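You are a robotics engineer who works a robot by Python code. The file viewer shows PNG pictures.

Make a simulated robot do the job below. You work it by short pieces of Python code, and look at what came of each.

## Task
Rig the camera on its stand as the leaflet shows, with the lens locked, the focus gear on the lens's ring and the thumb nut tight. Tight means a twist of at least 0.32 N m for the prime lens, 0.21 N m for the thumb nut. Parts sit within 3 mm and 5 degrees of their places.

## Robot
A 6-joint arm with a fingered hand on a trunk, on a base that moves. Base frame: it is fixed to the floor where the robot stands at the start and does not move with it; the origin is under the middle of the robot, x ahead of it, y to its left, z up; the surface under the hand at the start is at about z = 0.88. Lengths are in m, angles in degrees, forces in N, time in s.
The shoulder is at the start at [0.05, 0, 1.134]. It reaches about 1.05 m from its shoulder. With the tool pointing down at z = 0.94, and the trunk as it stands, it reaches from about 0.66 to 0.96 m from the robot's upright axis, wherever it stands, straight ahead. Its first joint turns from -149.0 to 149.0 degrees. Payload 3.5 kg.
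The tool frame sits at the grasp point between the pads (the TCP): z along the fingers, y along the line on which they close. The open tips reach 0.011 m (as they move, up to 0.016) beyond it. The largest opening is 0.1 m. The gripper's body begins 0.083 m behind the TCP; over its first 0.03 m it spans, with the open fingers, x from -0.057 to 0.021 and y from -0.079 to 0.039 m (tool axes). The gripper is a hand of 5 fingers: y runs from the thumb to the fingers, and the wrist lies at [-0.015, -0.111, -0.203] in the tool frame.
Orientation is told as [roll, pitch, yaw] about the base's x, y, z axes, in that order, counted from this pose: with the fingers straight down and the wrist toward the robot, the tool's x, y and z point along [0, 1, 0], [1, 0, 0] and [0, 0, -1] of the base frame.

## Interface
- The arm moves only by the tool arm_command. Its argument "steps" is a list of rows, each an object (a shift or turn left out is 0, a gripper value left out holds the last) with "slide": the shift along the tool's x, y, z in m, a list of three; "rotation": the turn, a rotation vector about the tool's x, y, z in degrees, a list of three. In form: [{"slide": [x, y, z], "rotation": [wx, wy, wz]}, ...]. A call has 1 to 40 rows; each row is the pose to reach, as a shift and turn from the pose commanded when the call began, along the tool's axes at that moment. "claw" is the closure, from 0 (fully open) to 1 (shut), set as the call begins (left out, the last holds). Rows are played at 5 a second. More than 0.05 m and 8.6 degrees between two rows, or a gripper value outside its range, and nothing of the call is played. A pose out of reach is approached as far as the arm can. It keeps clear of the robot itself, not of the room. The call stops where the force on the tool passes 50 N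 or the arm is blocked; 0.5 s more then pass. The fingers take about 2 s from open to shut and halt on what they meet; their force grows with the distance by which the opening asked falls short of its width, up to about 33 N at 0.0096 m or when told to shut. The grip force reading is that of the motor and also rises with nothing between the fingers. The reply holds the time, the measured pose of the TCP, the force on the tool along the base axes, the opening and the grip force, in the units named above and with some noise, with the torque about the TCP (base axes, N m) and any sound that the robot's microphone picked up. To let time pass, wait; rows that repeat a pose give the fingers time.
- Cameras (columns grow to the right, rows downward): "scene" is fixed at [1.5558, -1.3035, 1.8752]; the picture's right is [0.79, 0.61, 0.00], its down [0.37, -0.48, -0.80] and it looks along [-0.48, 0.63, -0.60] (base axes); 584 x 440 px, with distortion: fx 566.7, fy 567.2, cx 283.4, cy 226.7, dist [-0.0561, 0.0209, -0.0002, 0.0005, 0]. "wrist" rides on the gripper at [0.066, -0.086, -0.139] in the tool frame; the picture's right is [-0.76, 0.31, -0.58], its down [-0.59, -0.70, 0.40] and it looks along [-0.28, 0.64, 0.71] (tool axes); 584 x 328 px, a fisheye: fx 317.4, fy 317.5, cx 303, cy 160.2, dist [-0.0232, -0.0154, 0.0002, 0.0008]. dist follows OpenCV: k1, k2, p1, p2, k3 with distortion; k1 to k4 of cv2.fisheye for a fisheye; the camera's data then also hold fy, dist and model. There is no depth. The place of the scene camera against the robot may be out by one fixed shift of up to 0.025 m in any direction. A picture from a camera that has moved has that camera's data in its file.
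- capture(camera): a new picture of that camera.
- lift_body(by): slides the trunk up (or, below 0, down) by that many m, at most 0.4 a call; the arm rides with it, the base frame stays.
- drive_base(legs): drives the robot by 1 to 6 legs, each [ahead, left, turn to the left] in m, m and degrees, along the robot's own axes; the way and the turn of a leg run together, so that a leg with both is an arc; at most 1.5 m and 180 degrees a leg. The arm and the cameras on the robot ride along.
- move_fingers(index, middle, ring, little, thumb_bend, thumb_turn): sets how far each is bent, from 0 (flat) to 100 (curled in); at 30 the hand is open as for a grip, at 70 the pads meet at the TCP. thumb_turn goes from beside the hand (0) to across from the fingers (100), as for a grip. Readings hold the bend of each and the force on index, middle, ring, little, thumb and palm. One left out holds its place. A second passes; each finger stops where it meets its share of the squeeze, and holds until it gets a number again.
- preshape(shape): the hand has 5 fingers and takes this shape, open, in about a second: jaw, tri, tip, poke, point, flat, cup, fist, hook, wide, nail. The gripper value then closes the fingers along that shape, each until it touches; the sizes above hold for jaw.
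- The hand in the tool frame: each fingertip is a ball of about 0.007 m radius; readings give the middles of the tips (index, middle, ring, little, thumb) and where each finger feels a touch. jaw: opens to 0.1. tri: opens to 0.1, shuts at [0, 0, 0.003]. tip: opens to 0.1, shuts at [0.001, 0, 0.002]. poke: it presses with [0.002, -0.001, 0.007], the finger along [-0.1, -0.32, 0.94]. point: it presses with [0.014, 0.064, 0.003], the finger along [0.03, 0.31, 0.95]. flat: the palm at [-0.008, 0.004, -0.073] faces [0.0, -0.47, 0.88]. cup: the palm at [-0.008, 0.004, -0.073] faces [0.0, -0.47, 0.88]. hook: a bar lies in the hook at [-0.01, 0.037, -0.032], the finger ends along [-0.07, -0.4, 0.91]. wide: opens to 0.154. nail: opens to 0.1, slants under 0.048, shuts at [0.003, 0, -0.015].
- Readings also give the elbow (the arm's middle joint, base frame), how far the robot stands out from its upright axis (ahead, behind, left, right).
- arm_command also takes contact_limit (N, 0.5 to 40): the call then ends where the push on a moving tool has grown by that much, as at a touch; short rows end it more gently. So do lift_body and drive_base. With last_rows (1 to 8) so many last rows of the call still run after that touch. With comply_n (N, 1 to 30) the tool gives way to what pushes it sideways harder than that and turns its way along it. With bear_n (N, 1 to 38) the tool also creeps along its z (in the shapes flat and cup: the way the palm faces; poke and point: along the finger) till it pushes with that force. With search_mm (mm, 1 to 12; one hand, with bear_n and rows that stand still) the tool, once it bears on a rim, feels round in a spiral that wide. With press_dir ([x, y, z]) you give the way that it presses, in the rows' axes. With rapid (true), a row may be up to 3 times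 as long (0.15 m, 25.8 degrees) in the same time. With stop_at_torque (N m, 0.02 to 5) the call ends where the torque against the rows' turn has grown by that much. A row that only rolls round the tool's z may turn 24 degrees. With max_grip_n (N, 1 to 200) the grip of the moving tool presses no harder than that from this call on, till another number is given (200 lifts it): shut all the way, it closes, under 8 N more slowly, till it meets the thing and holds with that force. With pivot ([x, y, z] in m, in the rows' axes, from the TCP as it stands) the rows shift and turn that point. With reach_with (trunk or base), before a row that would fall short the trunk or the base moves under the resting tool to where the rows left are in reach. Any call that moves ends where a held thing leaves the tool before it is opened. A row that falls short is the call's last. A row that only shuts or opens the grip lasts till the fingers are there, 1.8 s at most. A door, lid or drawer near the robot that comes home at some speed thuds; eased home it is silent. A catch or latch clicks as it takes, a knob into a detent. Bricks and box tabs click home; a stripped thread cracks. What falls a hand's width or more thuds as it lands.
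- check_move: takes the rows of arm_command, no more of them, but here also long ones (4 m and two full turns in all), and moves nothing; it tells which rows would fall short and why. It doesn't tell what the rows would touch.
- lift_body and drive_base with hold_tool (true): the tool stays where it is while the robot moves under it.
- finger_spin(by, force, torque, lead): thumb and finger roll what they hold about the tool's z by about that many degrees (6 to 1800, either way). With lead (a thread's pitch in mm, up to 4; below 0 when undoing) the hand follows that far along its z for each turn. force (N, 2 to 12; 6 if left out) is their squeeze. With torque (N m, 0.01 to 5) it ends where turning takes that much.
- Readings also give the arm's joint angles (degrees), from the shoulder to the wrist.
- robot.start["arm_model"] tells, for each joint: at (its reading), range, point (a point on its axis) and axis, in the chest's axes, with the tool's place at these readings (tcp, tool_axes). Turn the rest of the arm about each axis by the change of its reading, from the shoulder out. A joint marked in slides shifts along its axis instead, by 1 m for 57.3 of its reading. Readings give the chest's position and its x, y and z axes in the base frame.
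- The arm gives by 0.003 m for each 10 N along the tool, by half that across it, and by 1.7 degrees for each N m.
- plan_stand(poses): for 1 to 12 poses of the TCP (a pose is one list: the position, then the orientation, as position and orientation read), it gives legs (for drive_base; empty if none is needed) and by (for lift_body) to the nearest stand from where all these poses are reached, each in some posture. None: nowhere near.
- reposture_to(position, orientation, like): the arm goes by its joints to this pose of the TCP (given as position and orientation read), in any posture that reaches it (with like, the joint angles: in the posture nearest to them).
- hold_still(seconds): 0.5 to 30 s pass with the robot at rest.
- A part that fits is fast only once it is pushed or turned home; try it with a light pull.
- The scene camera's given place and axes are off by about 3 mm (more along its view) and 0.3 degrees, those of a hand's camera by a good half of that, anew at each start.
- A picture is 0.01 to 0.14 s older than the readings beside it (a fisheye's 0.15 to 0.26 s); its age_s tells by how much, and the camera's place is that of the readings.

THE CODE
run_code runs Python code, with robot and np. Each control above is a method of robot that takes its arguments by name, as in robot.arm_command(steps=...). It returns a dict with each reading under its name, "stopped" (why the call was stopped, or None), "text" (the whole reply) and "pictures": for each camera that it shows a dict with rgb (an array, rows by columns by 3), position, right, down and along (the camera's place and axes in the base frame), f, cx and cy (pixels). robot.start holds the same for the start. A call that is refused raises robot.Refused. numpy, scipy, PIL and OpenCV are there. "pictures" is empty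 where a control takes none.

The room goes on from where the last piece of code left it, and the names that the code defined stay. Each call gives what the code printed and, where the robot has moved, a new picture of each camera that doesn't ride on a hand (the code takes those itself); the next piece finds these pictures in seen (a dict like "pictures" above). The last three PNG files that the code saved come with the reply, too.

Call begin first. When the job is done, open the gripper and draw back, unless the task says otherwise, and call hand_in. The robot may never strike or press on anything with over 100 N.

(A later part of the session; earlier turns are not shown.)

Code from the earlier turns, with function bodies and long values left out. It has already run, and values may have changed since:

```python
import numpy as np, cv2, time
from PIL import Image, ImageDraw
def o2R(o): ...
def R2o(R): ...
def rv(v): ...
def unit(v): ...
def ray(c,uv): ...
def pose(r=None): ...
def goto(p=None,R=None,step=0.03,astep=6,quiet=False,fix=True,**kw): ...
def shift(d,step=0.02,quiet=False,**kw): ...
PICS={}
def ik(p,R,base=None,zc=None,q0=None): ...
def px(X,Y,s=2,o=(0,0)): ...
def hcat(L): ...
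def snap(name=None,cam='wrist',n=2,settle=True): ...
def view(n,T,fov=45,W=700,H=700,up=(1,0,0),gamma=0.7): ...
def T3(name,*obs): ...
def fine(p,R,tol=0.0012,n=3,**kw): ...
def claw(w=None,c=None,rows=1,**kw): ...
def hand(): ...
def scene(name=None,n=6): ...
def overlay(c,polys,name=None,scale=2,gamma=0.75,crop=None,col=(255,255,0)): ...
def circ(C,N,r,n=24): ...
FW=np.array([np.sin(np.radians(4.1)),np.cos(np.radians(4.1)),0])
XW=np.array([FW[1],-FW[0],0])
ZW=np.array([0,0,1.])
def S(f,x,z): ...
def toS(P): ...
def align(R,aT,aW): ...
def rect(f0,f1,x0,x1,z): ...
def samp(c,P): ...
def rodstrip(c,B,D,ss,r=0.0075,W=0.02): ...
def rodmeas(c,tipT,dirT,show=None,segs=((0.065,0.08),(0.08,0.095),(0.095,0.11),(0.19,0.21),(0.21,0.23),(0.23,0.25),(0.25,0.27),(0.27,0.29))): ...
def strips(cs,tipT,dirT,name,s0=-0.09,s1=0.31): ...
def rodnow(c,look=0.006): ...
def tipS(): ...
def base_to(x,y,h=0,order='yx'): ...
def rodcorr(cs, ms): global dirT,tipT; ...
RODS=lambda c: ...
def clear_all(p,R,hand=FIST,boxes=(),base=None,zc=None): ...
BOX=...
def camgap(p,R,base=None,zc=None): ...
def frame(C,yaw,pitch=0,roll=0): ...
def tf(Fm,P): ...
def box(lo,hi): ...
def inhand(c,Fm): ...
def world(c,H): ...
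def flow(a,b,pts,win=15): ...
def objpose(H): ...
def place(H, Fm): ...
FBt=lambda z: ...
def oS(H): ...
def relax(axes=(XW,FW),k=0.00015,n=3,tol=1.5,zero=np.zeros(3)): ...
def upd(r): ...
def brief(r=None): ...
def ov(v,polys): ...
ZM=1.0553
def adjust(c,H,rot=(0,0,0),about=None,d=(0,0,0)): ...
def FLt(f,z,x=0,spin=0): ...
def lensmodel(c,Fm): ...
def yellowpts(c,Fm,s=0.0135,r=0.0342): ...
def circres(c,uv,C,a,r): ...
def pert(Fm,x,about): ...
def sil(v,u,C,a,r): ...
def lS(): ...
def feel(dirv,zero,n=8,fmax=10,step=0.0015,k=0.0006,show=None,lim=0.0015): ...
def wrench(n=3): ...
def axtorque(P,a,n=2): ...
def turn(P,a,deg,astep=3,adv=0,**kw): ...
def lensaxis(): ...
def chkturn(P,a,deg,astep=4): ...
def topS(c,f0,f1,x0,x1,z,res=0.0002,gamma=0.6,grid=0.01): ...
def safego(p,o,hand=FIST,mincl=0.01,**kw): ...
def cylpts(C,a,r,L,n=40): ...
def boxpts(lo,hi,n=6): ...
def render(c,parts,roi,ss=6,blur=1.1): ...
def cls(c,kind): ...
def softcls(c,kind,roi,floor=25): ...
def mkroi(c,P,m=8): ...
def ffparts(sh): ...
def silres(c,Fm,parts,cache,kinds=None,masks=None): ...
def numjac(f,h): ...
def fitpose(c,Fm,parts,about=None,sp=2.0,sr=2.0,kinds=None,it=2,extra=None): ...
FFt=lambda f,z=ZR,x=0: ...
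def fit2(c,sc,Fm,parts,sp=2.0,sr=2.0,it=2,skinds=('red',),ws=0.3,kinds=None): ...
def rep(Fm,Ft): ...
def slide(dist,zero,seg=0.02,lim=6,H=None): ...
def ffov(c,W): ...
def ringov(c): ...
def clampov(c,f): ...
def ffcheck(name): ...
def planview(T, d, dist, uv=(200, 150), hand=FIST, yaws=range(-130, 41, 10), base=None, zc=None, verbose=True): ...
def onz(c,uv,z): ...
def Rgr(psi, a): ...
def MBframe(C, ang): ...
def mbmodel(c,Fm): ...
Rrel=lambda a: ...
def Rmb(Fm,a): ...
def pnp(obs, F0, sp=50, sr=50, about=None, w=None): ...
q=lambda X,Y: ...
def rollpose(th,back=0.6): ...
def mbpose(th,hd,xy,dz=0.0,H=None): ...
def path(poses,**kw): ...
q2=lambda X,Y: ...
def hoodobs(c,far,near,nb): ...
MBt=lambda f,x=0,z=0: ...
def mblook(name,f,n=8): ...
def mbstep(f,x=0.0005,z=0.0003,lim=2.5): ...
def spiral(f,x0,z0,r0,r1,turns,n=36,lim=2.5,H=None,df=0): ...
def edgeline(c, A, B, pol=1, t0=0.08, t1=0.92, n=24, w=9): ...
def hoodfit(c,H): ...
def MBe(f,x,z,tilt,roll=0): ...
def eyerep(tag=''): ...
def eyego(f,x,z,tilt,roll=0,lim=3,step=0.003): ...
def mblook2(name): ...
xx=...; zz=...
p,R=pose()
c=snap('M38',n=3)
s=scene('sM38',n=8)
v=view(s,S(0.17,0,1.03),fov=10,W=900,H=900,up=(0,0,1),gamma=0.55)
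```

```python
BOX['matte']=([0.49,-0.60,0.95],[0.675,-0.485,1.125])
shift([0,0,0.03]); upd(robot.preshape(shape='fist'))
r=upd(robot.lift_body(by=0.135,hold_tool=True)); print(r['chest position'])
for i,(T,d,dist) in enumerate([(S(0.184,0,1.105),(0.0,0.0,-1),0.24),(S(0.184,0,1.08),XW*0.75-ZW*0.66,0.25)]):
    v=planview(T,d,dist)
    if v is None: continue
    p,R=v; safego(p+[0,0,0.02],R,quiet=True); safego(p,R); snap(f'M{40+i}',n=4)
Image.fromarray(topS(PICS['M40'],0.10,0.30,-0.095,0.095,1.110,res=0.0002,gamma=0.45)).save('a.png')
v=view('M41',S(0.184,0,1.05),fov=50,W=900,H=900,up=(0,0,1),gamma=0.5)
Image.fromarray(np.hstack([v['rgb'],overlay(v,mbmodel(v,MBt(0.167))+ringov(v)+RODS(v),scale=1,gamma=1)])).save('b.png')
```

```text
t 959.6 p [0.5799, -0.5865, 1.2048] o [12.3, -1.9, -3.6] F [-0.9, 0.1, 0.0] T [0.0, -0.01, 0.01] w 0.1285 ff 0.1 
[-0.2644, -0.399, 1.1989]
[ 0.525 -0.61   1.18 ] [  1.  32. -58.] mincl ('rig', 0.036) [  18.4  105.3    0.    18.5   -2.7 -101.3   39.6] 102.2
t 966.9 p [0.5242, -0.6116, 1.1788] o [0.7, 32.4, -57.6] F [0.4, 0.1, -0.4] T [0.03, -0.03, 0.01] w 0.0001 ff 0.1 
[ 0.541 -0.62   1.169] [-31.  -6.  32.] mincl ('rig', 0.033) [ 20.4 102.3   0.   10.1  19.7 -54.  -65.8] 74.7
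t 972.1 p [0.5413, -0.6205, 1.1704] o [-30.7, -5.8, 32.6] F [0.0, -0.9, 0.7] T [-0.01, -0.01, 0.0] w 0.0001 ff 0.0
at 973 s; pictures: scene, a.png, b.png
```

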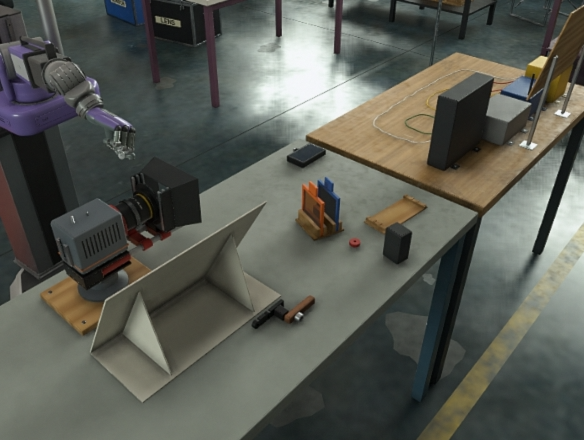

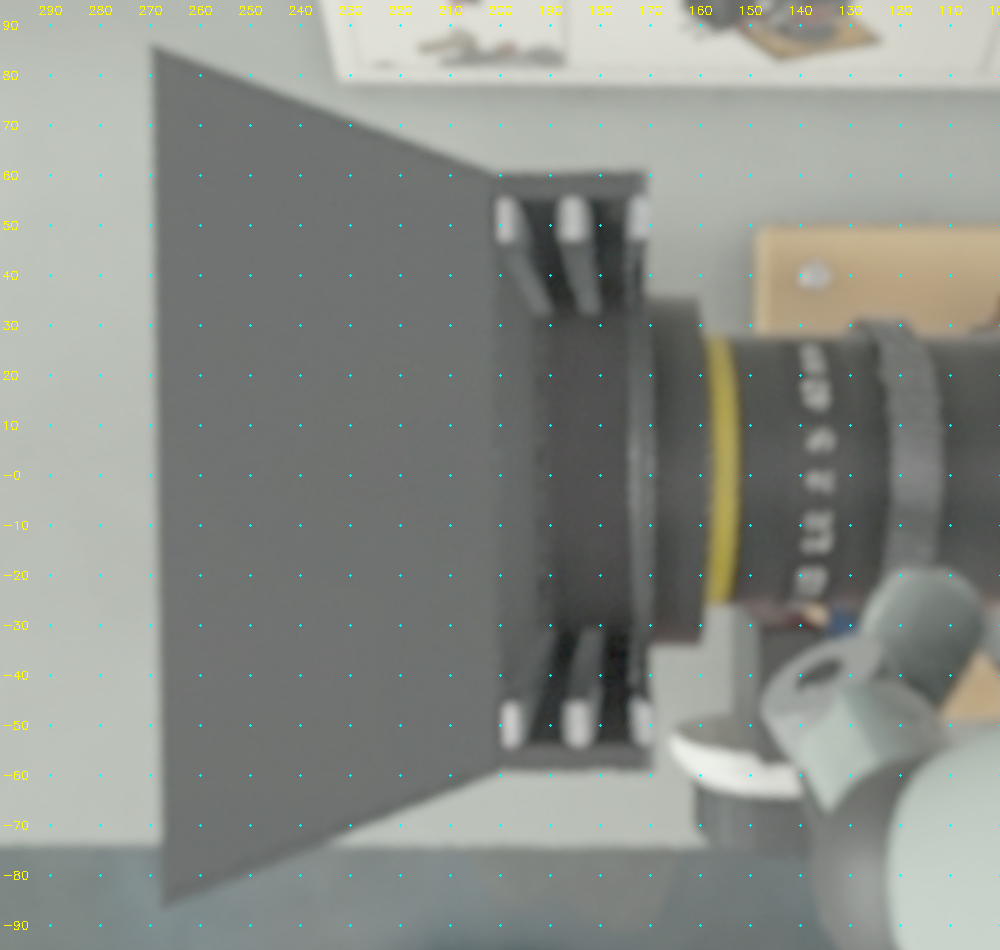

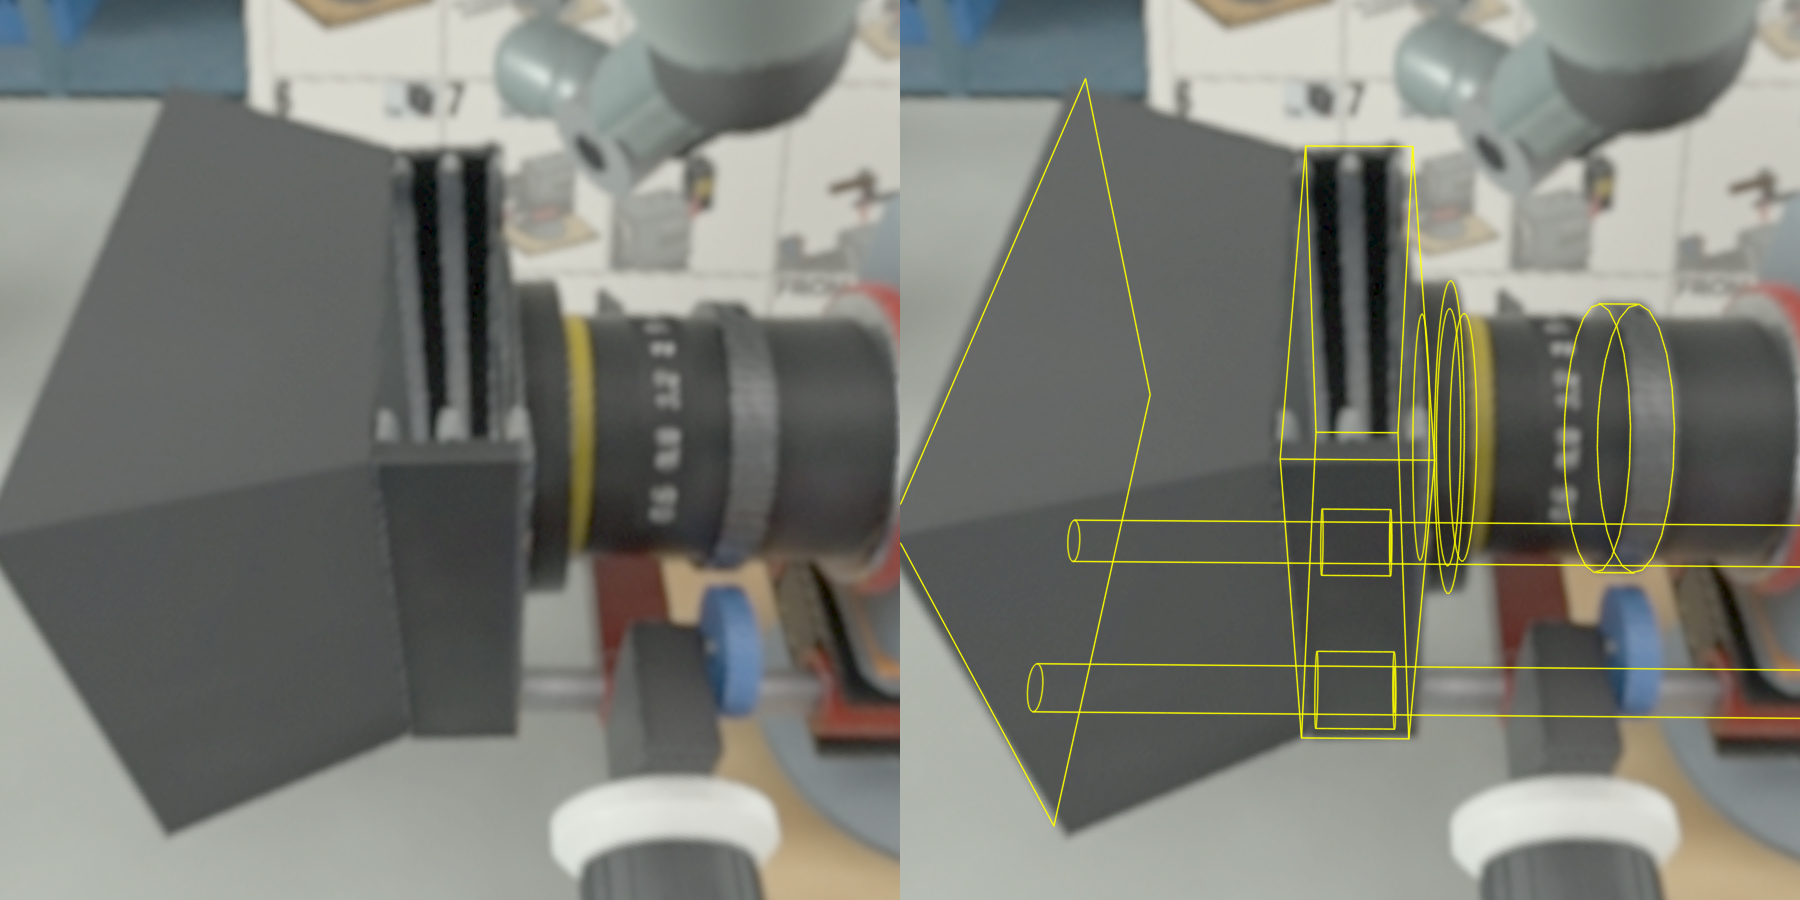

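```python
MBW=(S(0.1681,0.0005,ZM-0.0003),rv([0,0,0.6])@rv(XW*-2.2)@MBt(0)[1])
q_,Q=pose(); goto(q_+[-0.02,0.03,0.05],Q,quiet=True)
safego([0.5,-0.42,1.24],[0,0,-20])
base_to(0.0,-0.15)
TF=np.array([0.84,-0.21,0.99])
for i,(d,dist) in enumerate([((0.0,0.0,-1),0.24),((0.8,-0.37,-0.6),0.24),((0.35,0.75,-0.55),0.25),((-0.35,-0.75,-0.55),0.25)]):
    v=planview(TF,d,dist)
    if v is None: continue
    p,R=v; q_,Q=pose()
    if i: goto(q_+[0,0,0.04],Q,quiet=True)
    safego(p+[0,0,0.04],R,quiet=True); safego(p,R); snap(f'N{i}',n=3)
for i,n in zip([k for k in range(4) if f'N{k}' in PICS][:3],'abc'):
    Image.fromarray(view(f'N{i}',TF,fov=50,W=900,H=900,up=(0,0,1) if i else (1,0,0),gamma=0.7)['rgb']).save(n+'.png')
print([k for k in range(4) if f'N{k}' in PICS])
```

```text
t 976.0 p [0.5025, -0.4218, 1.2406] o [-0.2, -0.1, -20.3] F [0.3, 0.5, 0.1] T [0.01, 0.0, -0.01] w 0.0001 ff 0.1 
t 979.8 p [0.7806, -0.1828, 1.2411] o [-0.2, 0.0, -20.4] F [-0.3, 0.1, 0.4] T [0.01, 0.0, -0.01] w 0.0001 ff 0.0 
base [0.0154, -0.1578, -0.7]
none
[ 0.792 -0.232  1.073] [-40.  -8.  17.] mincl ('filt', 0.032) [ -0.9  92.4   0.    4.9 -28.  -39.1 -14.8] 103.9
t 984.2 p [0.7908, -0.2291, 1.0716] o [-39.4, -8.1, 16.8] F [0.3, -0.1, 0.4] T [0.01, -0.03, 0.04] w 0.0001 ff 0.1 
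[ 0.867 -0.28   1.066] [-28. -17.  94.] mincl ('filt', 0.033) [  20.6   91.     0.    17.6   60.   -90.4 -120.1] 55.2
t 990.3 p [0.8651, -0.2794, 1.0675] o [-28.0, -17.3, 93.5] F [-0.4, 0.1, -0.6] T [0.01, 0.0, -0.01] w 0.0001 ff 0.1 
none
[1, 2]
at 991 s; pictures: scene, a.png, b.png
```

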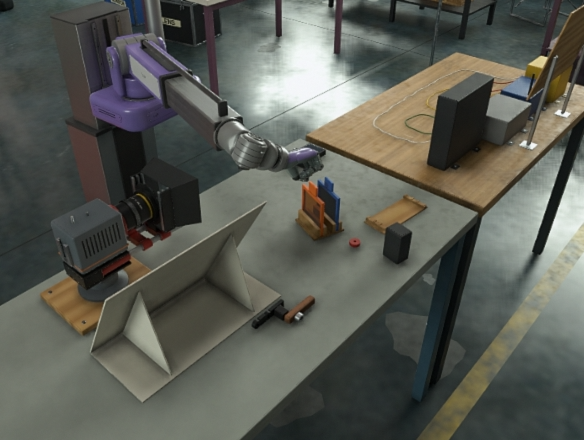

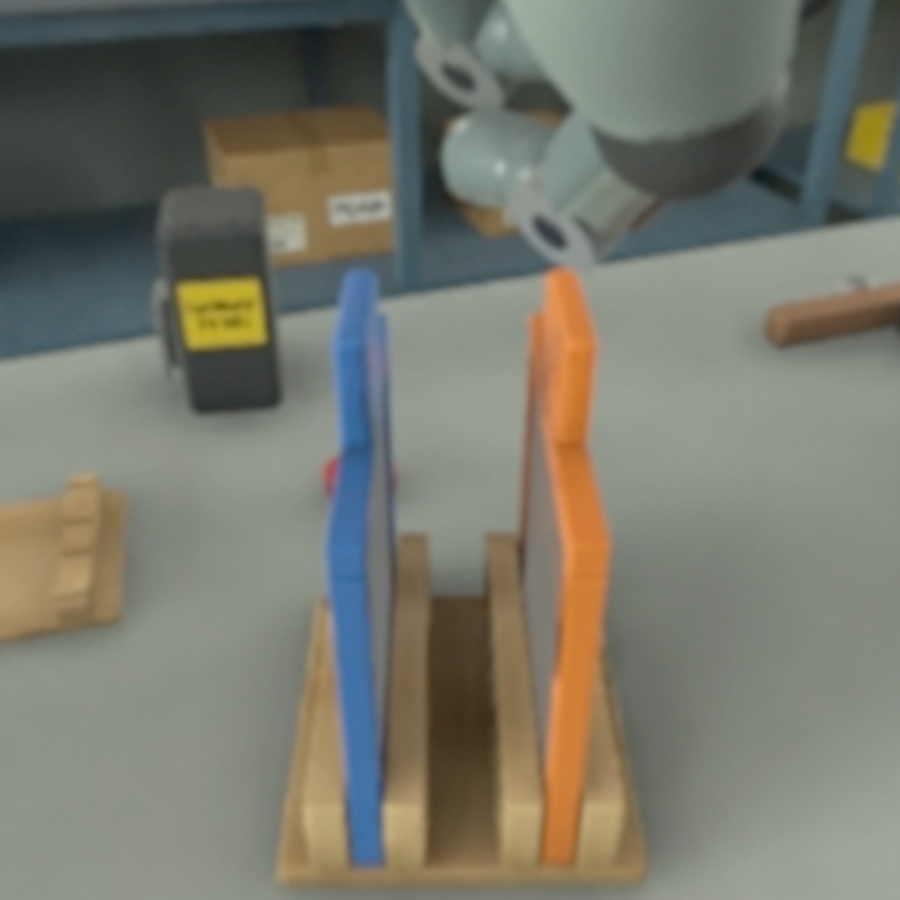

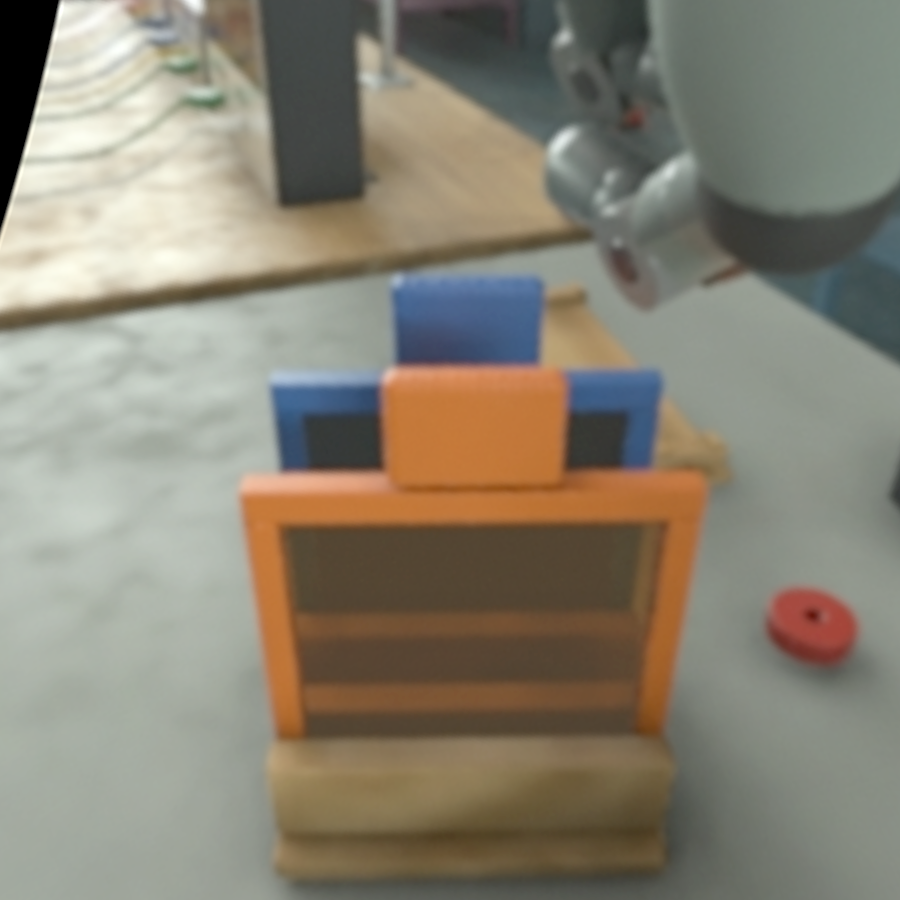

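```python
v1,v2=[view(f'N{i}',TF,fov=50,W=900,H=900,up=(0,0,1),gamma=0.7) for i in (1,2)]
O={k:T3('o'+k,(v1,a),(v2,b)) for k,a,b in [('fn',(588,538),(242,484)),('ff',(542,314),(706,480)),('tn',(575,338),(384,372)),('tf',(562,268),(565,372))]}
Bl={k:T3('b'+k,(v1,a),(v2,b)) for k,a,b in [('fn',(347,540),(271,377)),('ff',(375,314),(661,376)),('tn',(351,338),(392,280)),('tf',(361,269),(543,280))]}
for D_ in (O,Bl):
    d=D_['ff']-D_['fn']; print('width',np.linalg.norm(d),'heading',np.degrees(np.arctan2(d[1],d[0])),'tab',np.linalg.norm(D_['tf']-D_['tn']),(D_['ff']+D_['fn'])/2,(D_['tf']+D_['tn'])/2)
def onplane(c,uv,P,n): d=ray(c,uv); return c['position']+d*((P-c['position'])@n)/(d@n)
d=unit(O['ff']-O['fn'])
for uv in [(561,866),(567,560),(610,560),(560,370),(593,370)]: print(uv,onplane(v1,uv,O['fn'] if uv[1]>500 else O['tn'],d))
for uv in [(368,866),(329,560),(366,560)]: print(uv,onplane(v1,uv,Bl['fn'],d))
```

```text
ofn [ 0.7848 -0.2154  0.9999] [[1.1, 1.5], [1.0, -1.3]]
off [ 0.8819 -0.2599  0.999 ] [[-0.5, -1.0], [-0.6, 1.3]]
otn [ 0.8156 -0.2285  1.0283] [[0.4, 0.9], [0.4, -0.9]]
otf [ 0.8502 -0.2458  1.0282] [[-0.2, -0.6], [-0.3, 0.6]]
bfn [ 0.8051 -0.1706  1.0002] [[0.3, 0.5], [0.2, -0.3]]
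bff [ 0.902  -0.2149  0.9992] [[-0.1, -0.3], [-0.1, 0.3]]
btn [ 0.8359 -0.1847  1.0284] [[0.4, 1.0], [0.3, -0.8]]
btf [ 0.8714 -0.2004  1.0278] [[0.1, 0.3], [0.1, -0.3]]
width 0.10679834864861723 heading -24.649277609254614 tab 0.03866469446078545 [ 0.8333 -0.2376  0.9994] [ 0.8329 -0.2372  1.0283]
width 0.1064873030080165 heading -24.588164101419594 tab 0.03880917719702398 [ 0.8535 -0.1928  0.9997] [ 0.8536 -0.1926  1.0281]
(561, 866) [ 0.7833 -0.2162  0.8887]
(567, 560) [ 0.7865 -0.2116  0.9946]
(610, 560) [ 0.7828 -0.2197  0.9945]
(560, 370) [ 0.8167 -0.2259  1.0207]
(593, 370) [ 0.8137 -0.2325  1.0206]
(368, 866) [ 0.8046 -0.1693  0.8899]
(329, 560) [ 0.8068 -0.1669  0.9952]
(366, 560) [ 0.8036 -0.1738  0.9951]
at 991 s; pictures: none, as the robot has not moved
```

```python
q_,Q=pose(); goto(q_+[0,0,0.06],Q,quiet=True)
safego([0.80,-0.2,1.15],[0,0,0],quiet=True)
TB=np.array([0.8536,-0.1926,1.0283]); TO=np.array([0.8331,-0.2374,1.0283]); HDF=-24.6
RF=o2R([0,0,HDF-90]); PB=TB+RF[:,0]*0.002+[0,0,-0.011]
for base in [(0.015,-0.158,-0.7),(0.08,-0.1,0),(0.1,0.0,0)]: print(base,ik(PB,RF,base=base),ik(PB+[0,0,0.06],RF,base=base),ik(PB+[0,0,0.15],RF,base=base))
```

```text
(0.015, -0.158, -0.7) (array([  -5.8,   91.4,    0. ,   19.9,  -33.5, -108.6,  113.7]), False) (array([  -5.8,   95.5,    0. ,   20.1,  -34.4, -112. ,  111.2]), False) (array([  -5.8,  101.6,    0. ,   20.9,  -36. , -117. ,  107.4]), False)
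(0.08, -0.1, 0) (array([  -1.2,   91.5,    0. ,   16. ,  -34.5, -106.5,  110.2]), True) (array([  -1.2,   96. ,    0. ,   16.2,  -35.3, -110.2,  107.4]), True) (array([  -1.2,  102.6,    0. ,   17.1,  -37. , -115.5,  103.2]), False)
(0.1, 0.0, 0) (array([   6.5,   91.6,    0. ,   15.1,  -35.9, -102.1,  103.6]), True) (array([   6.5,   96.2,    0. ,   15.4,  -36.6, -105.8,  100.8]), True) (array([   6.5,  102.9,    0. ,   16.2,  -37.9, -111.1,   96.6]), True)
at 996 s; pictures: scene
```

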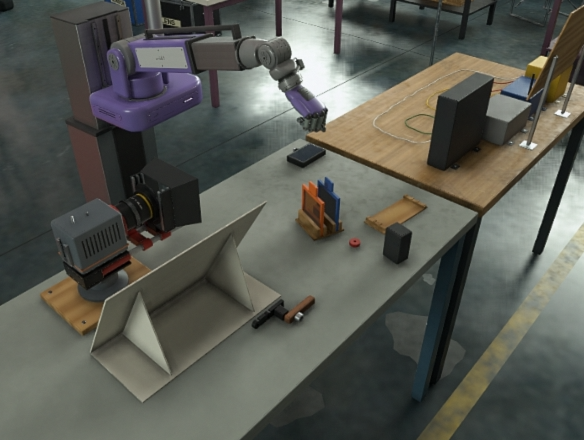

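```python
goto([0.76,-0.22,1.15],[0,0,-60],quiet=True)
base_to(0.075,-0.10)
upd(robot.preshape(shape='tri')); claw(0.030,rows=3)
print(ik(PB+[0,0,0.05],RF)); goto(PB+[0,0,0.075],[0,0,-100]); fine(PB+[0,0,0.04],RF); hand()
def filtmodel(Fm): return [tf(Fm,P) for P in box([-0.0535,-0.004,-0.1395],[0.0535,0.004,-0.0285])+box([-0.0195,-0.0035,-0.0285],[0.0195,0.0035,0])]
FBl=frame(TB,HDF); FOr=frame(TO,HDF)
c=snap('N5',n=3); Image.fromarray(overlay(c,filtmodel(FBl)+filtmodel(FOr),scale=3,crop=(100,60,450,328))).save('a.png')
```

```text
t 1000.0 p [0.8224, -0.1604, 1.1468] o [0.0, -0.2, -59.7] F [0.4, -0.3, 0.1] T [0.02, -0.02, -0.01] w 0.0001 ff 0.0 
base [0.0698, -0.0996, -0.0]
t 1003.8 p [0.8214, -0.1609, 1.1475] o [0.0, -0.2, -59.7] F [-0.27, 0.02, -0.03] T [-0.03, -0.02, -0.03] w 0.029 ff 0.0 
(array([  -1.1,   95.3,    0. ,   16.8,  -35.2, -109.5,  107.9]), True)
t 1005.6 p [0.8552, -0.1933, 1.0914] o [0.3, -0.2, -100.1] F [0.3, -0.1, 0.3] T [0.0, 0.01, 0.01] w 0.029 ff 0.0 
t 1007.7 p [0.8572, -0.1941, 1.0569] o [-0.1, -0.1, -114.5] F [1.5, 0.1, -0.2] T [-0.01, -0.05, -0.03] w 0.029 ff 0.0 
bend [58.0, 58.0, 93.0, 95.0, 59.0, 100.0] ff [0.1, 0.0, 0.0, 0.0, 0.0, 0.0] tips [[0.008, 0.0217, 0.0038], [-0.009, 0.0221, 0.0033], [-0.0245, -0.0166, -0.0405], [-0.0334, -0.0157, -0.0476], [-0.0001, -0.0231, 0.003]] {}
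at 1008 s; pictures: scene, a.png
```

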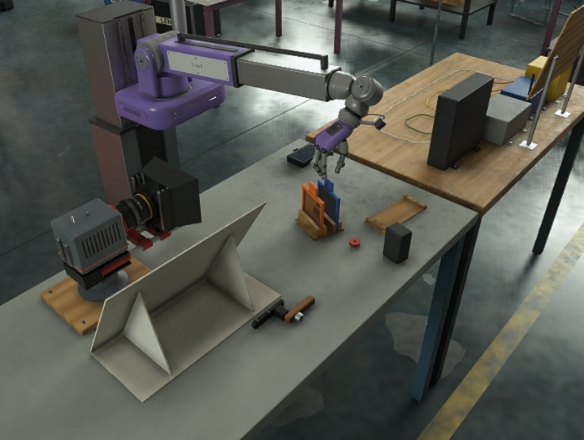

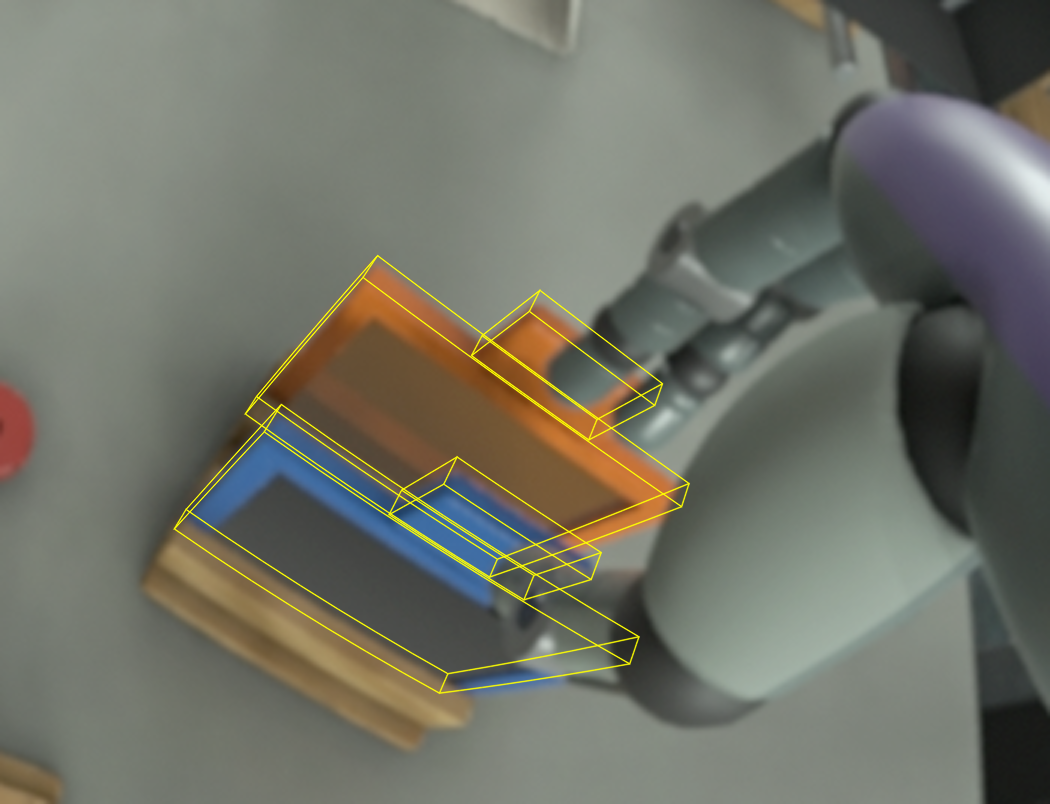

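```python
c=PICS['N5']; q3=lambda X,Y:px(X,Y,3,(100,60))
rel=lambda F2,P: FBl[1].T@(tf(F2,P)-FBl[0])
obs=[(c,q3(375,261),rel(FOr,[0.0535,-0.004,-0.0285])),(c,q3(537,302),rel(FOr,[0.0185,-0.003,-0.0005])),(c,q3(277,410),[0.0535,-0.004,-0.0285]),(c,q3(453,470),[0.0185,-0.003,-0.0005]),(c,q3(680,493),rel(FOr,[-0.0535,-0.004,-0.0285]))]
F2=pnp(obs,FBl,sp=[3,3,0.7],sr=0.3); dN=F2[0]-FBl[0]; print(dN,F2[1].T@dN)
PB2=PB+dN*[1,1,0]
fine(PB2+[0,0,0.028],RF,tol=0.001,n=2)
r=goto(PB2,RF,step=0.006,contact_limit=3)
claw(c=1,rows=4,max_grip_n=6); hand()
upd(robot.hold_still(seconds=0.5)); brief()
c=snap('N6',n=2); Image.fromarray(overlay(c,filtmodel(F2),scale=3,crop=(100,60,450,328))).save('a.png')
```

```text
pnp [ 0.81  1.79 -0.93 -0.   -0.48 -0.38] res [-0.6  0.1  0.   0.2 -0.4 -0.   0.1 -0.1  1.1 -0.5]
[ 0.0008  0.0018 -0.0009] [-0.      0.002  -0.0009]
t 1009.4 p [0.8573, -0.1908, 1.0452] o [-0.1, 0.2, -114.7] F [-0.2, 0.1, 0.2] T [-0.01, -0.01, 0.0] w 0.029 ff 0.1 
t 1010.9 p [0.8554, -0.1934, 1.0148] o [-0.1, 0.3, -114.7] F [-0.2, -0.2, 0.0] T [0.04, -0.01, -0.02] w 0.029 ff 0.0 
t 1013.0 p [0.8554, -0.1934, 1.015] o [-0.1, 0.3, -114.7] F [0.09, -0.09, 0.25] T [0.02, 0.0, -0.04] w 0.0029 ff 6.2 
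bend [69.0, 69.0, 98.0, 100.0, 69.0, 100.0] ff [3.2, 2.9, 0.1, 0.0, 6.0, 0.0] tips [[0.0081, 0.0089, 0.0031], [-0.0087, 0.0093, 0.0045], [-0.0231, -0.0188, -0.0476], [-0.0311, -0.0177, -0.0576], [-0.0002, -0.0099, 0.0027]] {'touch': [[0.008, 0.0031, 0.0023], [-0.0097, 0.0033, 0.0041], None, None, [0.0001, -0.0053, 0.0039]]}
t 1013.5 p [0.8554, -0.1934, 1.015] o [-0.1, 0.3, -114.7] F [0.29, -0.14, 0.26] T [0.03, -0.02, -0.01] w 0.0029 ff 5.2
at 1014 s; pictures: scene, a.png
```

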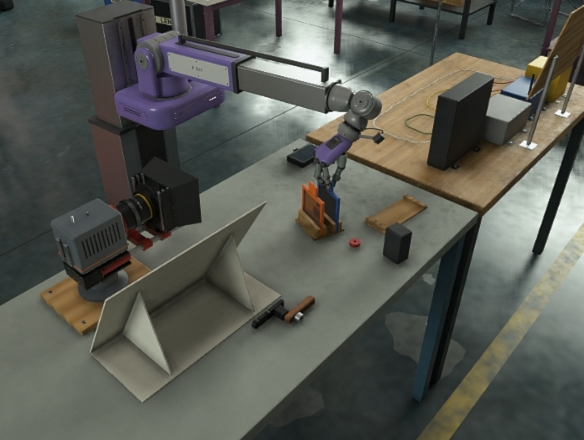

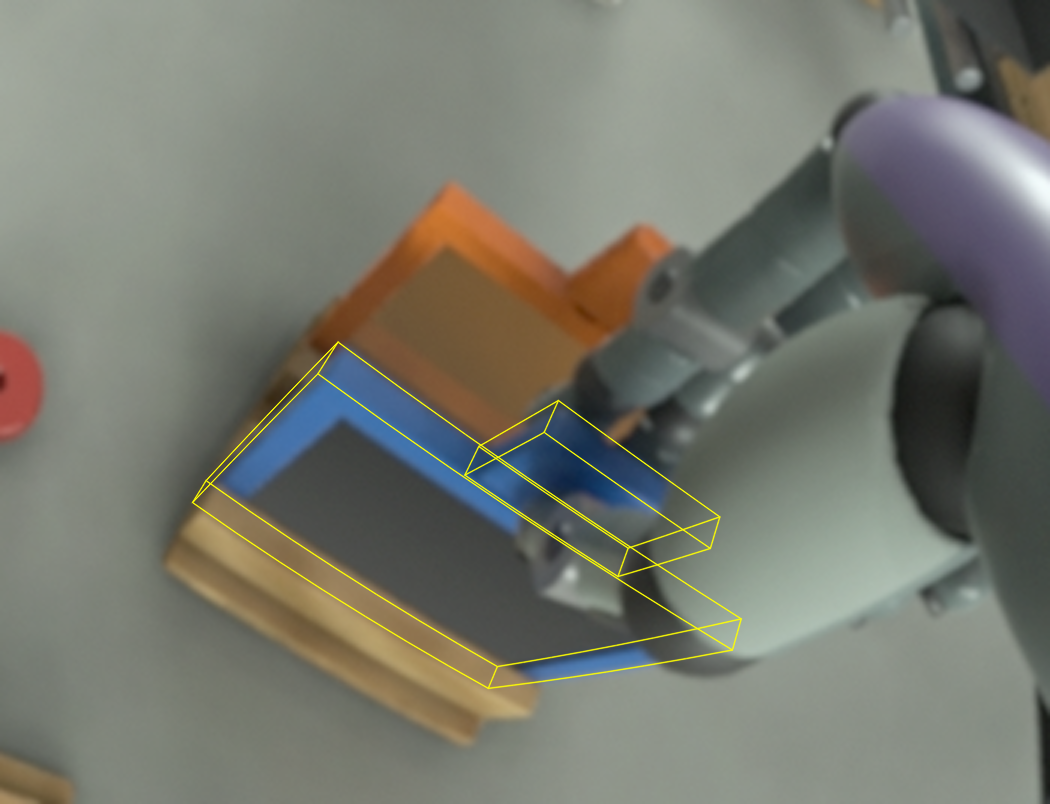

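```python
claw(c=1,rows=3,max_grip_n=15)
shift([0,0,0.012],step=0.004,contact_limit=4); Fm,Tm=wrench(1); print(Fm,Tm)
shift([0,0,0.045],step=0.008,contact_limit=4); Fm,Tm=wrench(2); print(Fm,Tm); hand()
c=snap('N7',n=3); HFi=inhand(PICS['N6'],F2)
Image.fromarray(overlay(c,filtmodel(world(c,HFi)),scale=4,crop=(140,140,380,328))).save('a.png')
```

```text
t 1014.7 p [0.8551, -0.1934, 1.0146] o [-0.1, 0.3, -114.7] F [0.01, -0.15, 0.13] T [0.01, -0.01, 0.0] w 0.0069 ff 15.1 
t 1016.0 p [0.8576, -0.1925, 1.0281] o [-0.1, 0.3, -114.6] F [-0.5, -0.1, -1.0] T [-0.01, 0.03, -0.01] w 0.0068 ff 14.8 
[-0.44 -0.17 -1.34] [ 0.   -0.01  0.02]
t 1018.7 p [0.8567, -0.191, 1.0738] o [-0.2, 0.3, -114.8] F [0.0, -0.5, -1.3] T [-0.02, 0.05, -0.05] w 0.0068 ff 14.8 
[ 0.11   0.075 -1.3  ] [ 0.    -0.005  0.015]
bend [70.0, 70.0, 100.0, 100.0, 69.0, 100.0] ff [6.7, 6.7, 0.0, 0.0, 13.3, 0.1] tips [[0.0078, 0.0083, 0.0017], [-0.0086, 0.0078, 0.0025], [-0.0228, -0.0189, -0.0552], [-0.0318, -0.0176, -0.0623], [-0.0002, -0.0099, 0.0027]] {'touch': [[0.0084, 0.0028, 0.0025], [-0.0084, 0.0032, 0.0032], None, None, [0.0, -0.0047, 0.0024]]}
at 1020 s; pictures: scene, a.png
```

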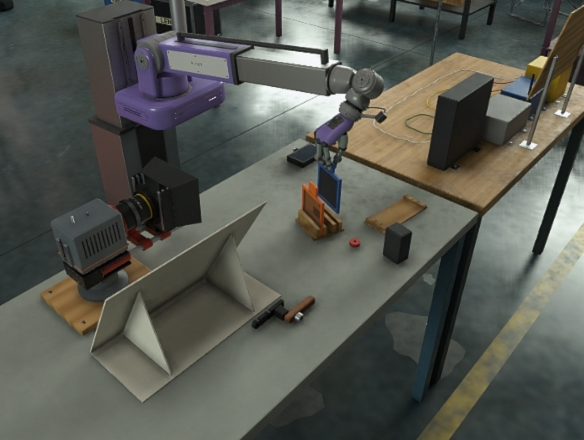

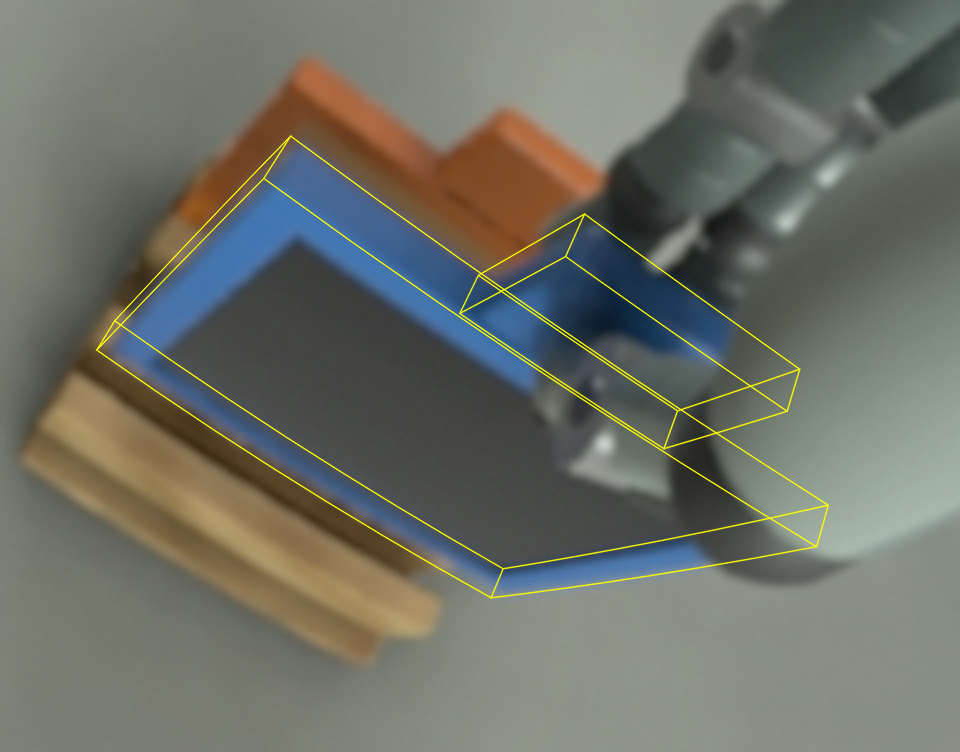

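```python
for base in [(-0.2,-0.3,0),(-0.2,-0.2,0),(-0.15,-0.2,0),(-0.2,-0.4,0)]: print(base,ik(S(0.19,0,1.27),o2R([0,0,-94]),base=base),ik(S(0.19,0,1.13),o2R([0,0,-94]),base=base))
goto([0.84,-0.16,1.10],[0,0,-100],step=0.015,astep=4)
goto([0.80,-0.16,1.18],[0,0,-94],step=0.02,astep=4)
base_to(-0.2,-0.27,order='xy')
print(pose()[0])
```

```text
(-0.2, -0.3, 0) (array([  12.2,  110.3,    0. ,   17.7,  -37.5, -101.3,   71.2]), True) (array([ 12.2, 100.3,   0. ,  15.6, -36.7, -93.3,  77.3]), True)
(-0.2, -0.2, 0) (array([ 19.5, 109.6,   0. ,  19.2, -35.8, -96.7,  66. ]), False) (array([ 19.6,  99.9,   0. ,  17.2, -35.5, -88.8,  71.6]), True)
(-0.15, -0.2, 0) (array([ 20.9, 110.8,   0. ,  16.7, -35.5, -96.9,  64.3]), True) (array([ 20.9, 100.5,   0. ,  14.5, -35.3, -88.5,  70.2]), True)
(-0.2, -0.4, 0) (array([   4.5,  110.7,    0. ,   16.9,  -38.9, -106.1,   76.8]), True) (array([  4.5, 100.4,   0. ,  14.8, -37.5, -98. ,  83.2]), True)
t 1021.4 p [0.8382, -0.1611, 1.099] o [-0.2, -0.6, -99.6] F [-0.7, -0.6, -1.6] T [0.01, 0.02, 0.01] w 0.0067 ff 15.0 
t 1022.8 p [0.8001, -0.1588, 1.1821] o [0.5, 0.3, -94.2] F [-0.9, -0.4, -0.7] T [0.01, 0.02, -0.03] w 0.0066 ff 14.7 
t 1026.1 p [0.5246, -0.3293, 1.1821] o [0.5, 0.2, -94.6] F [-1.0, 0.0, -1.3] T [0.02, 0.02, 0.0] w 0.0066 ff 14.9 
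base [-0.2026, -0.262, -0.4]
[ 0.5246 -0.3293  1.1821]
at 1026 s; pictures: scene
```

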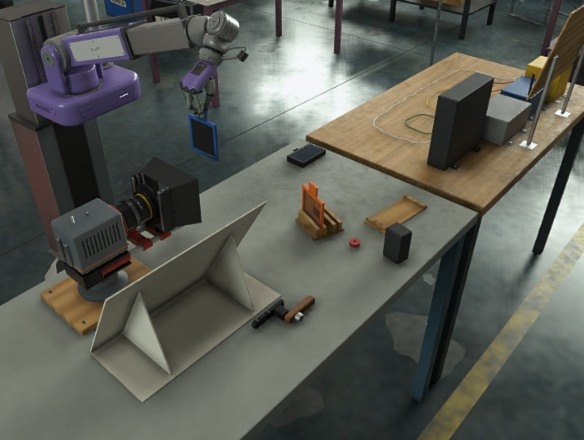

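```python
goto([0.55,-0.40,1.275],[0,0,-94],step=0.02)
c=snap('N8',n=3)
FB0=np.array([0,0,-0.1395])
def Fslot(Y,h,x=0,dy=0,tilt=0,roll=0):
    R=MBW[1]@rv([tilt,0,0])@rv([0,roll,0]); return (tf(MBW,[x,Y+dy,0.055+h])-R@FB0,R)
pp,RR=place(HFi,Fslot(0.022,0.028)); print(pp,R2o(RR),ik(pp,RR))
goto(pp+[0,0,0.005],RR,step=0.015,contact_limit=4); fine(pp,RR)
c2=snap('N9',n=3); s=scene('sN9')
def rails(Fm): return [tf(Fm,[[sx*0.046,Y,0.057],[sx*0.0545,Y,0.057]]) for sx in(1,-1) for Y in (0.0018,0.015,0.0285)]+[tf(Fm,P) for P in box([-0.0602,0,0.0549],[0.0602,0.030,0.055])[:1]]
Image.fromarray(overlay(c,filtmodel(world(c,HFi)),scale=4,crop=(140,140,380,328))).save('a.png')
Image.fromarray(overlay(c2,filtmodel(world(c2,HFi))+rails(MBW),scale=4,gamma=0.5,crop=(120,140,380,328))).save('b.png')
v=view(s,S(0.19,0,1.13),fov=7,W=800,H=800,up=(0,0,1),gamma=0.6)
Image.fromarray(np.hstack([v['rgb'],overlay(v,filtmodel(world(c2,HFi))+rails(MBW),scale=1,gamma=1)])).save('c.png')
```

```text
t 1027.7 p [0.5504, -0.3988, 1.276] o [-0.2, 0.2, -94.0] F [-0.3, -0.7, -0.8] T [0.0, -0.04, 0.02] w 0.0034 ff 14.9 
[ 0.5835 -0.5642  1.2648] [ -0.5589  -2.1319 -93.2353] (array([ 13.5, 109.4,   0. ,  18.2, -39.1, -98.9,  69.2]), True)
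t 1035.4 p [0.5823, -0.5663, 1.2682] o [-0.3, -2.3, -93.1] F [-0.1, -0.3, -0.8] T [-0.01, -0.03, 0.02] w 0.0021 ff 15.0 
t 1036.7 p [0.5839, -0.5635, 1.2642] o [-0.4, -2.2, -93.2] F [0.1, -0.2, -1.2] T [0.0, -0.03, -0.01] w 0.0021 ff 15.0
at 1037 s; pictures: scene, a.png, b.png, c.png
```

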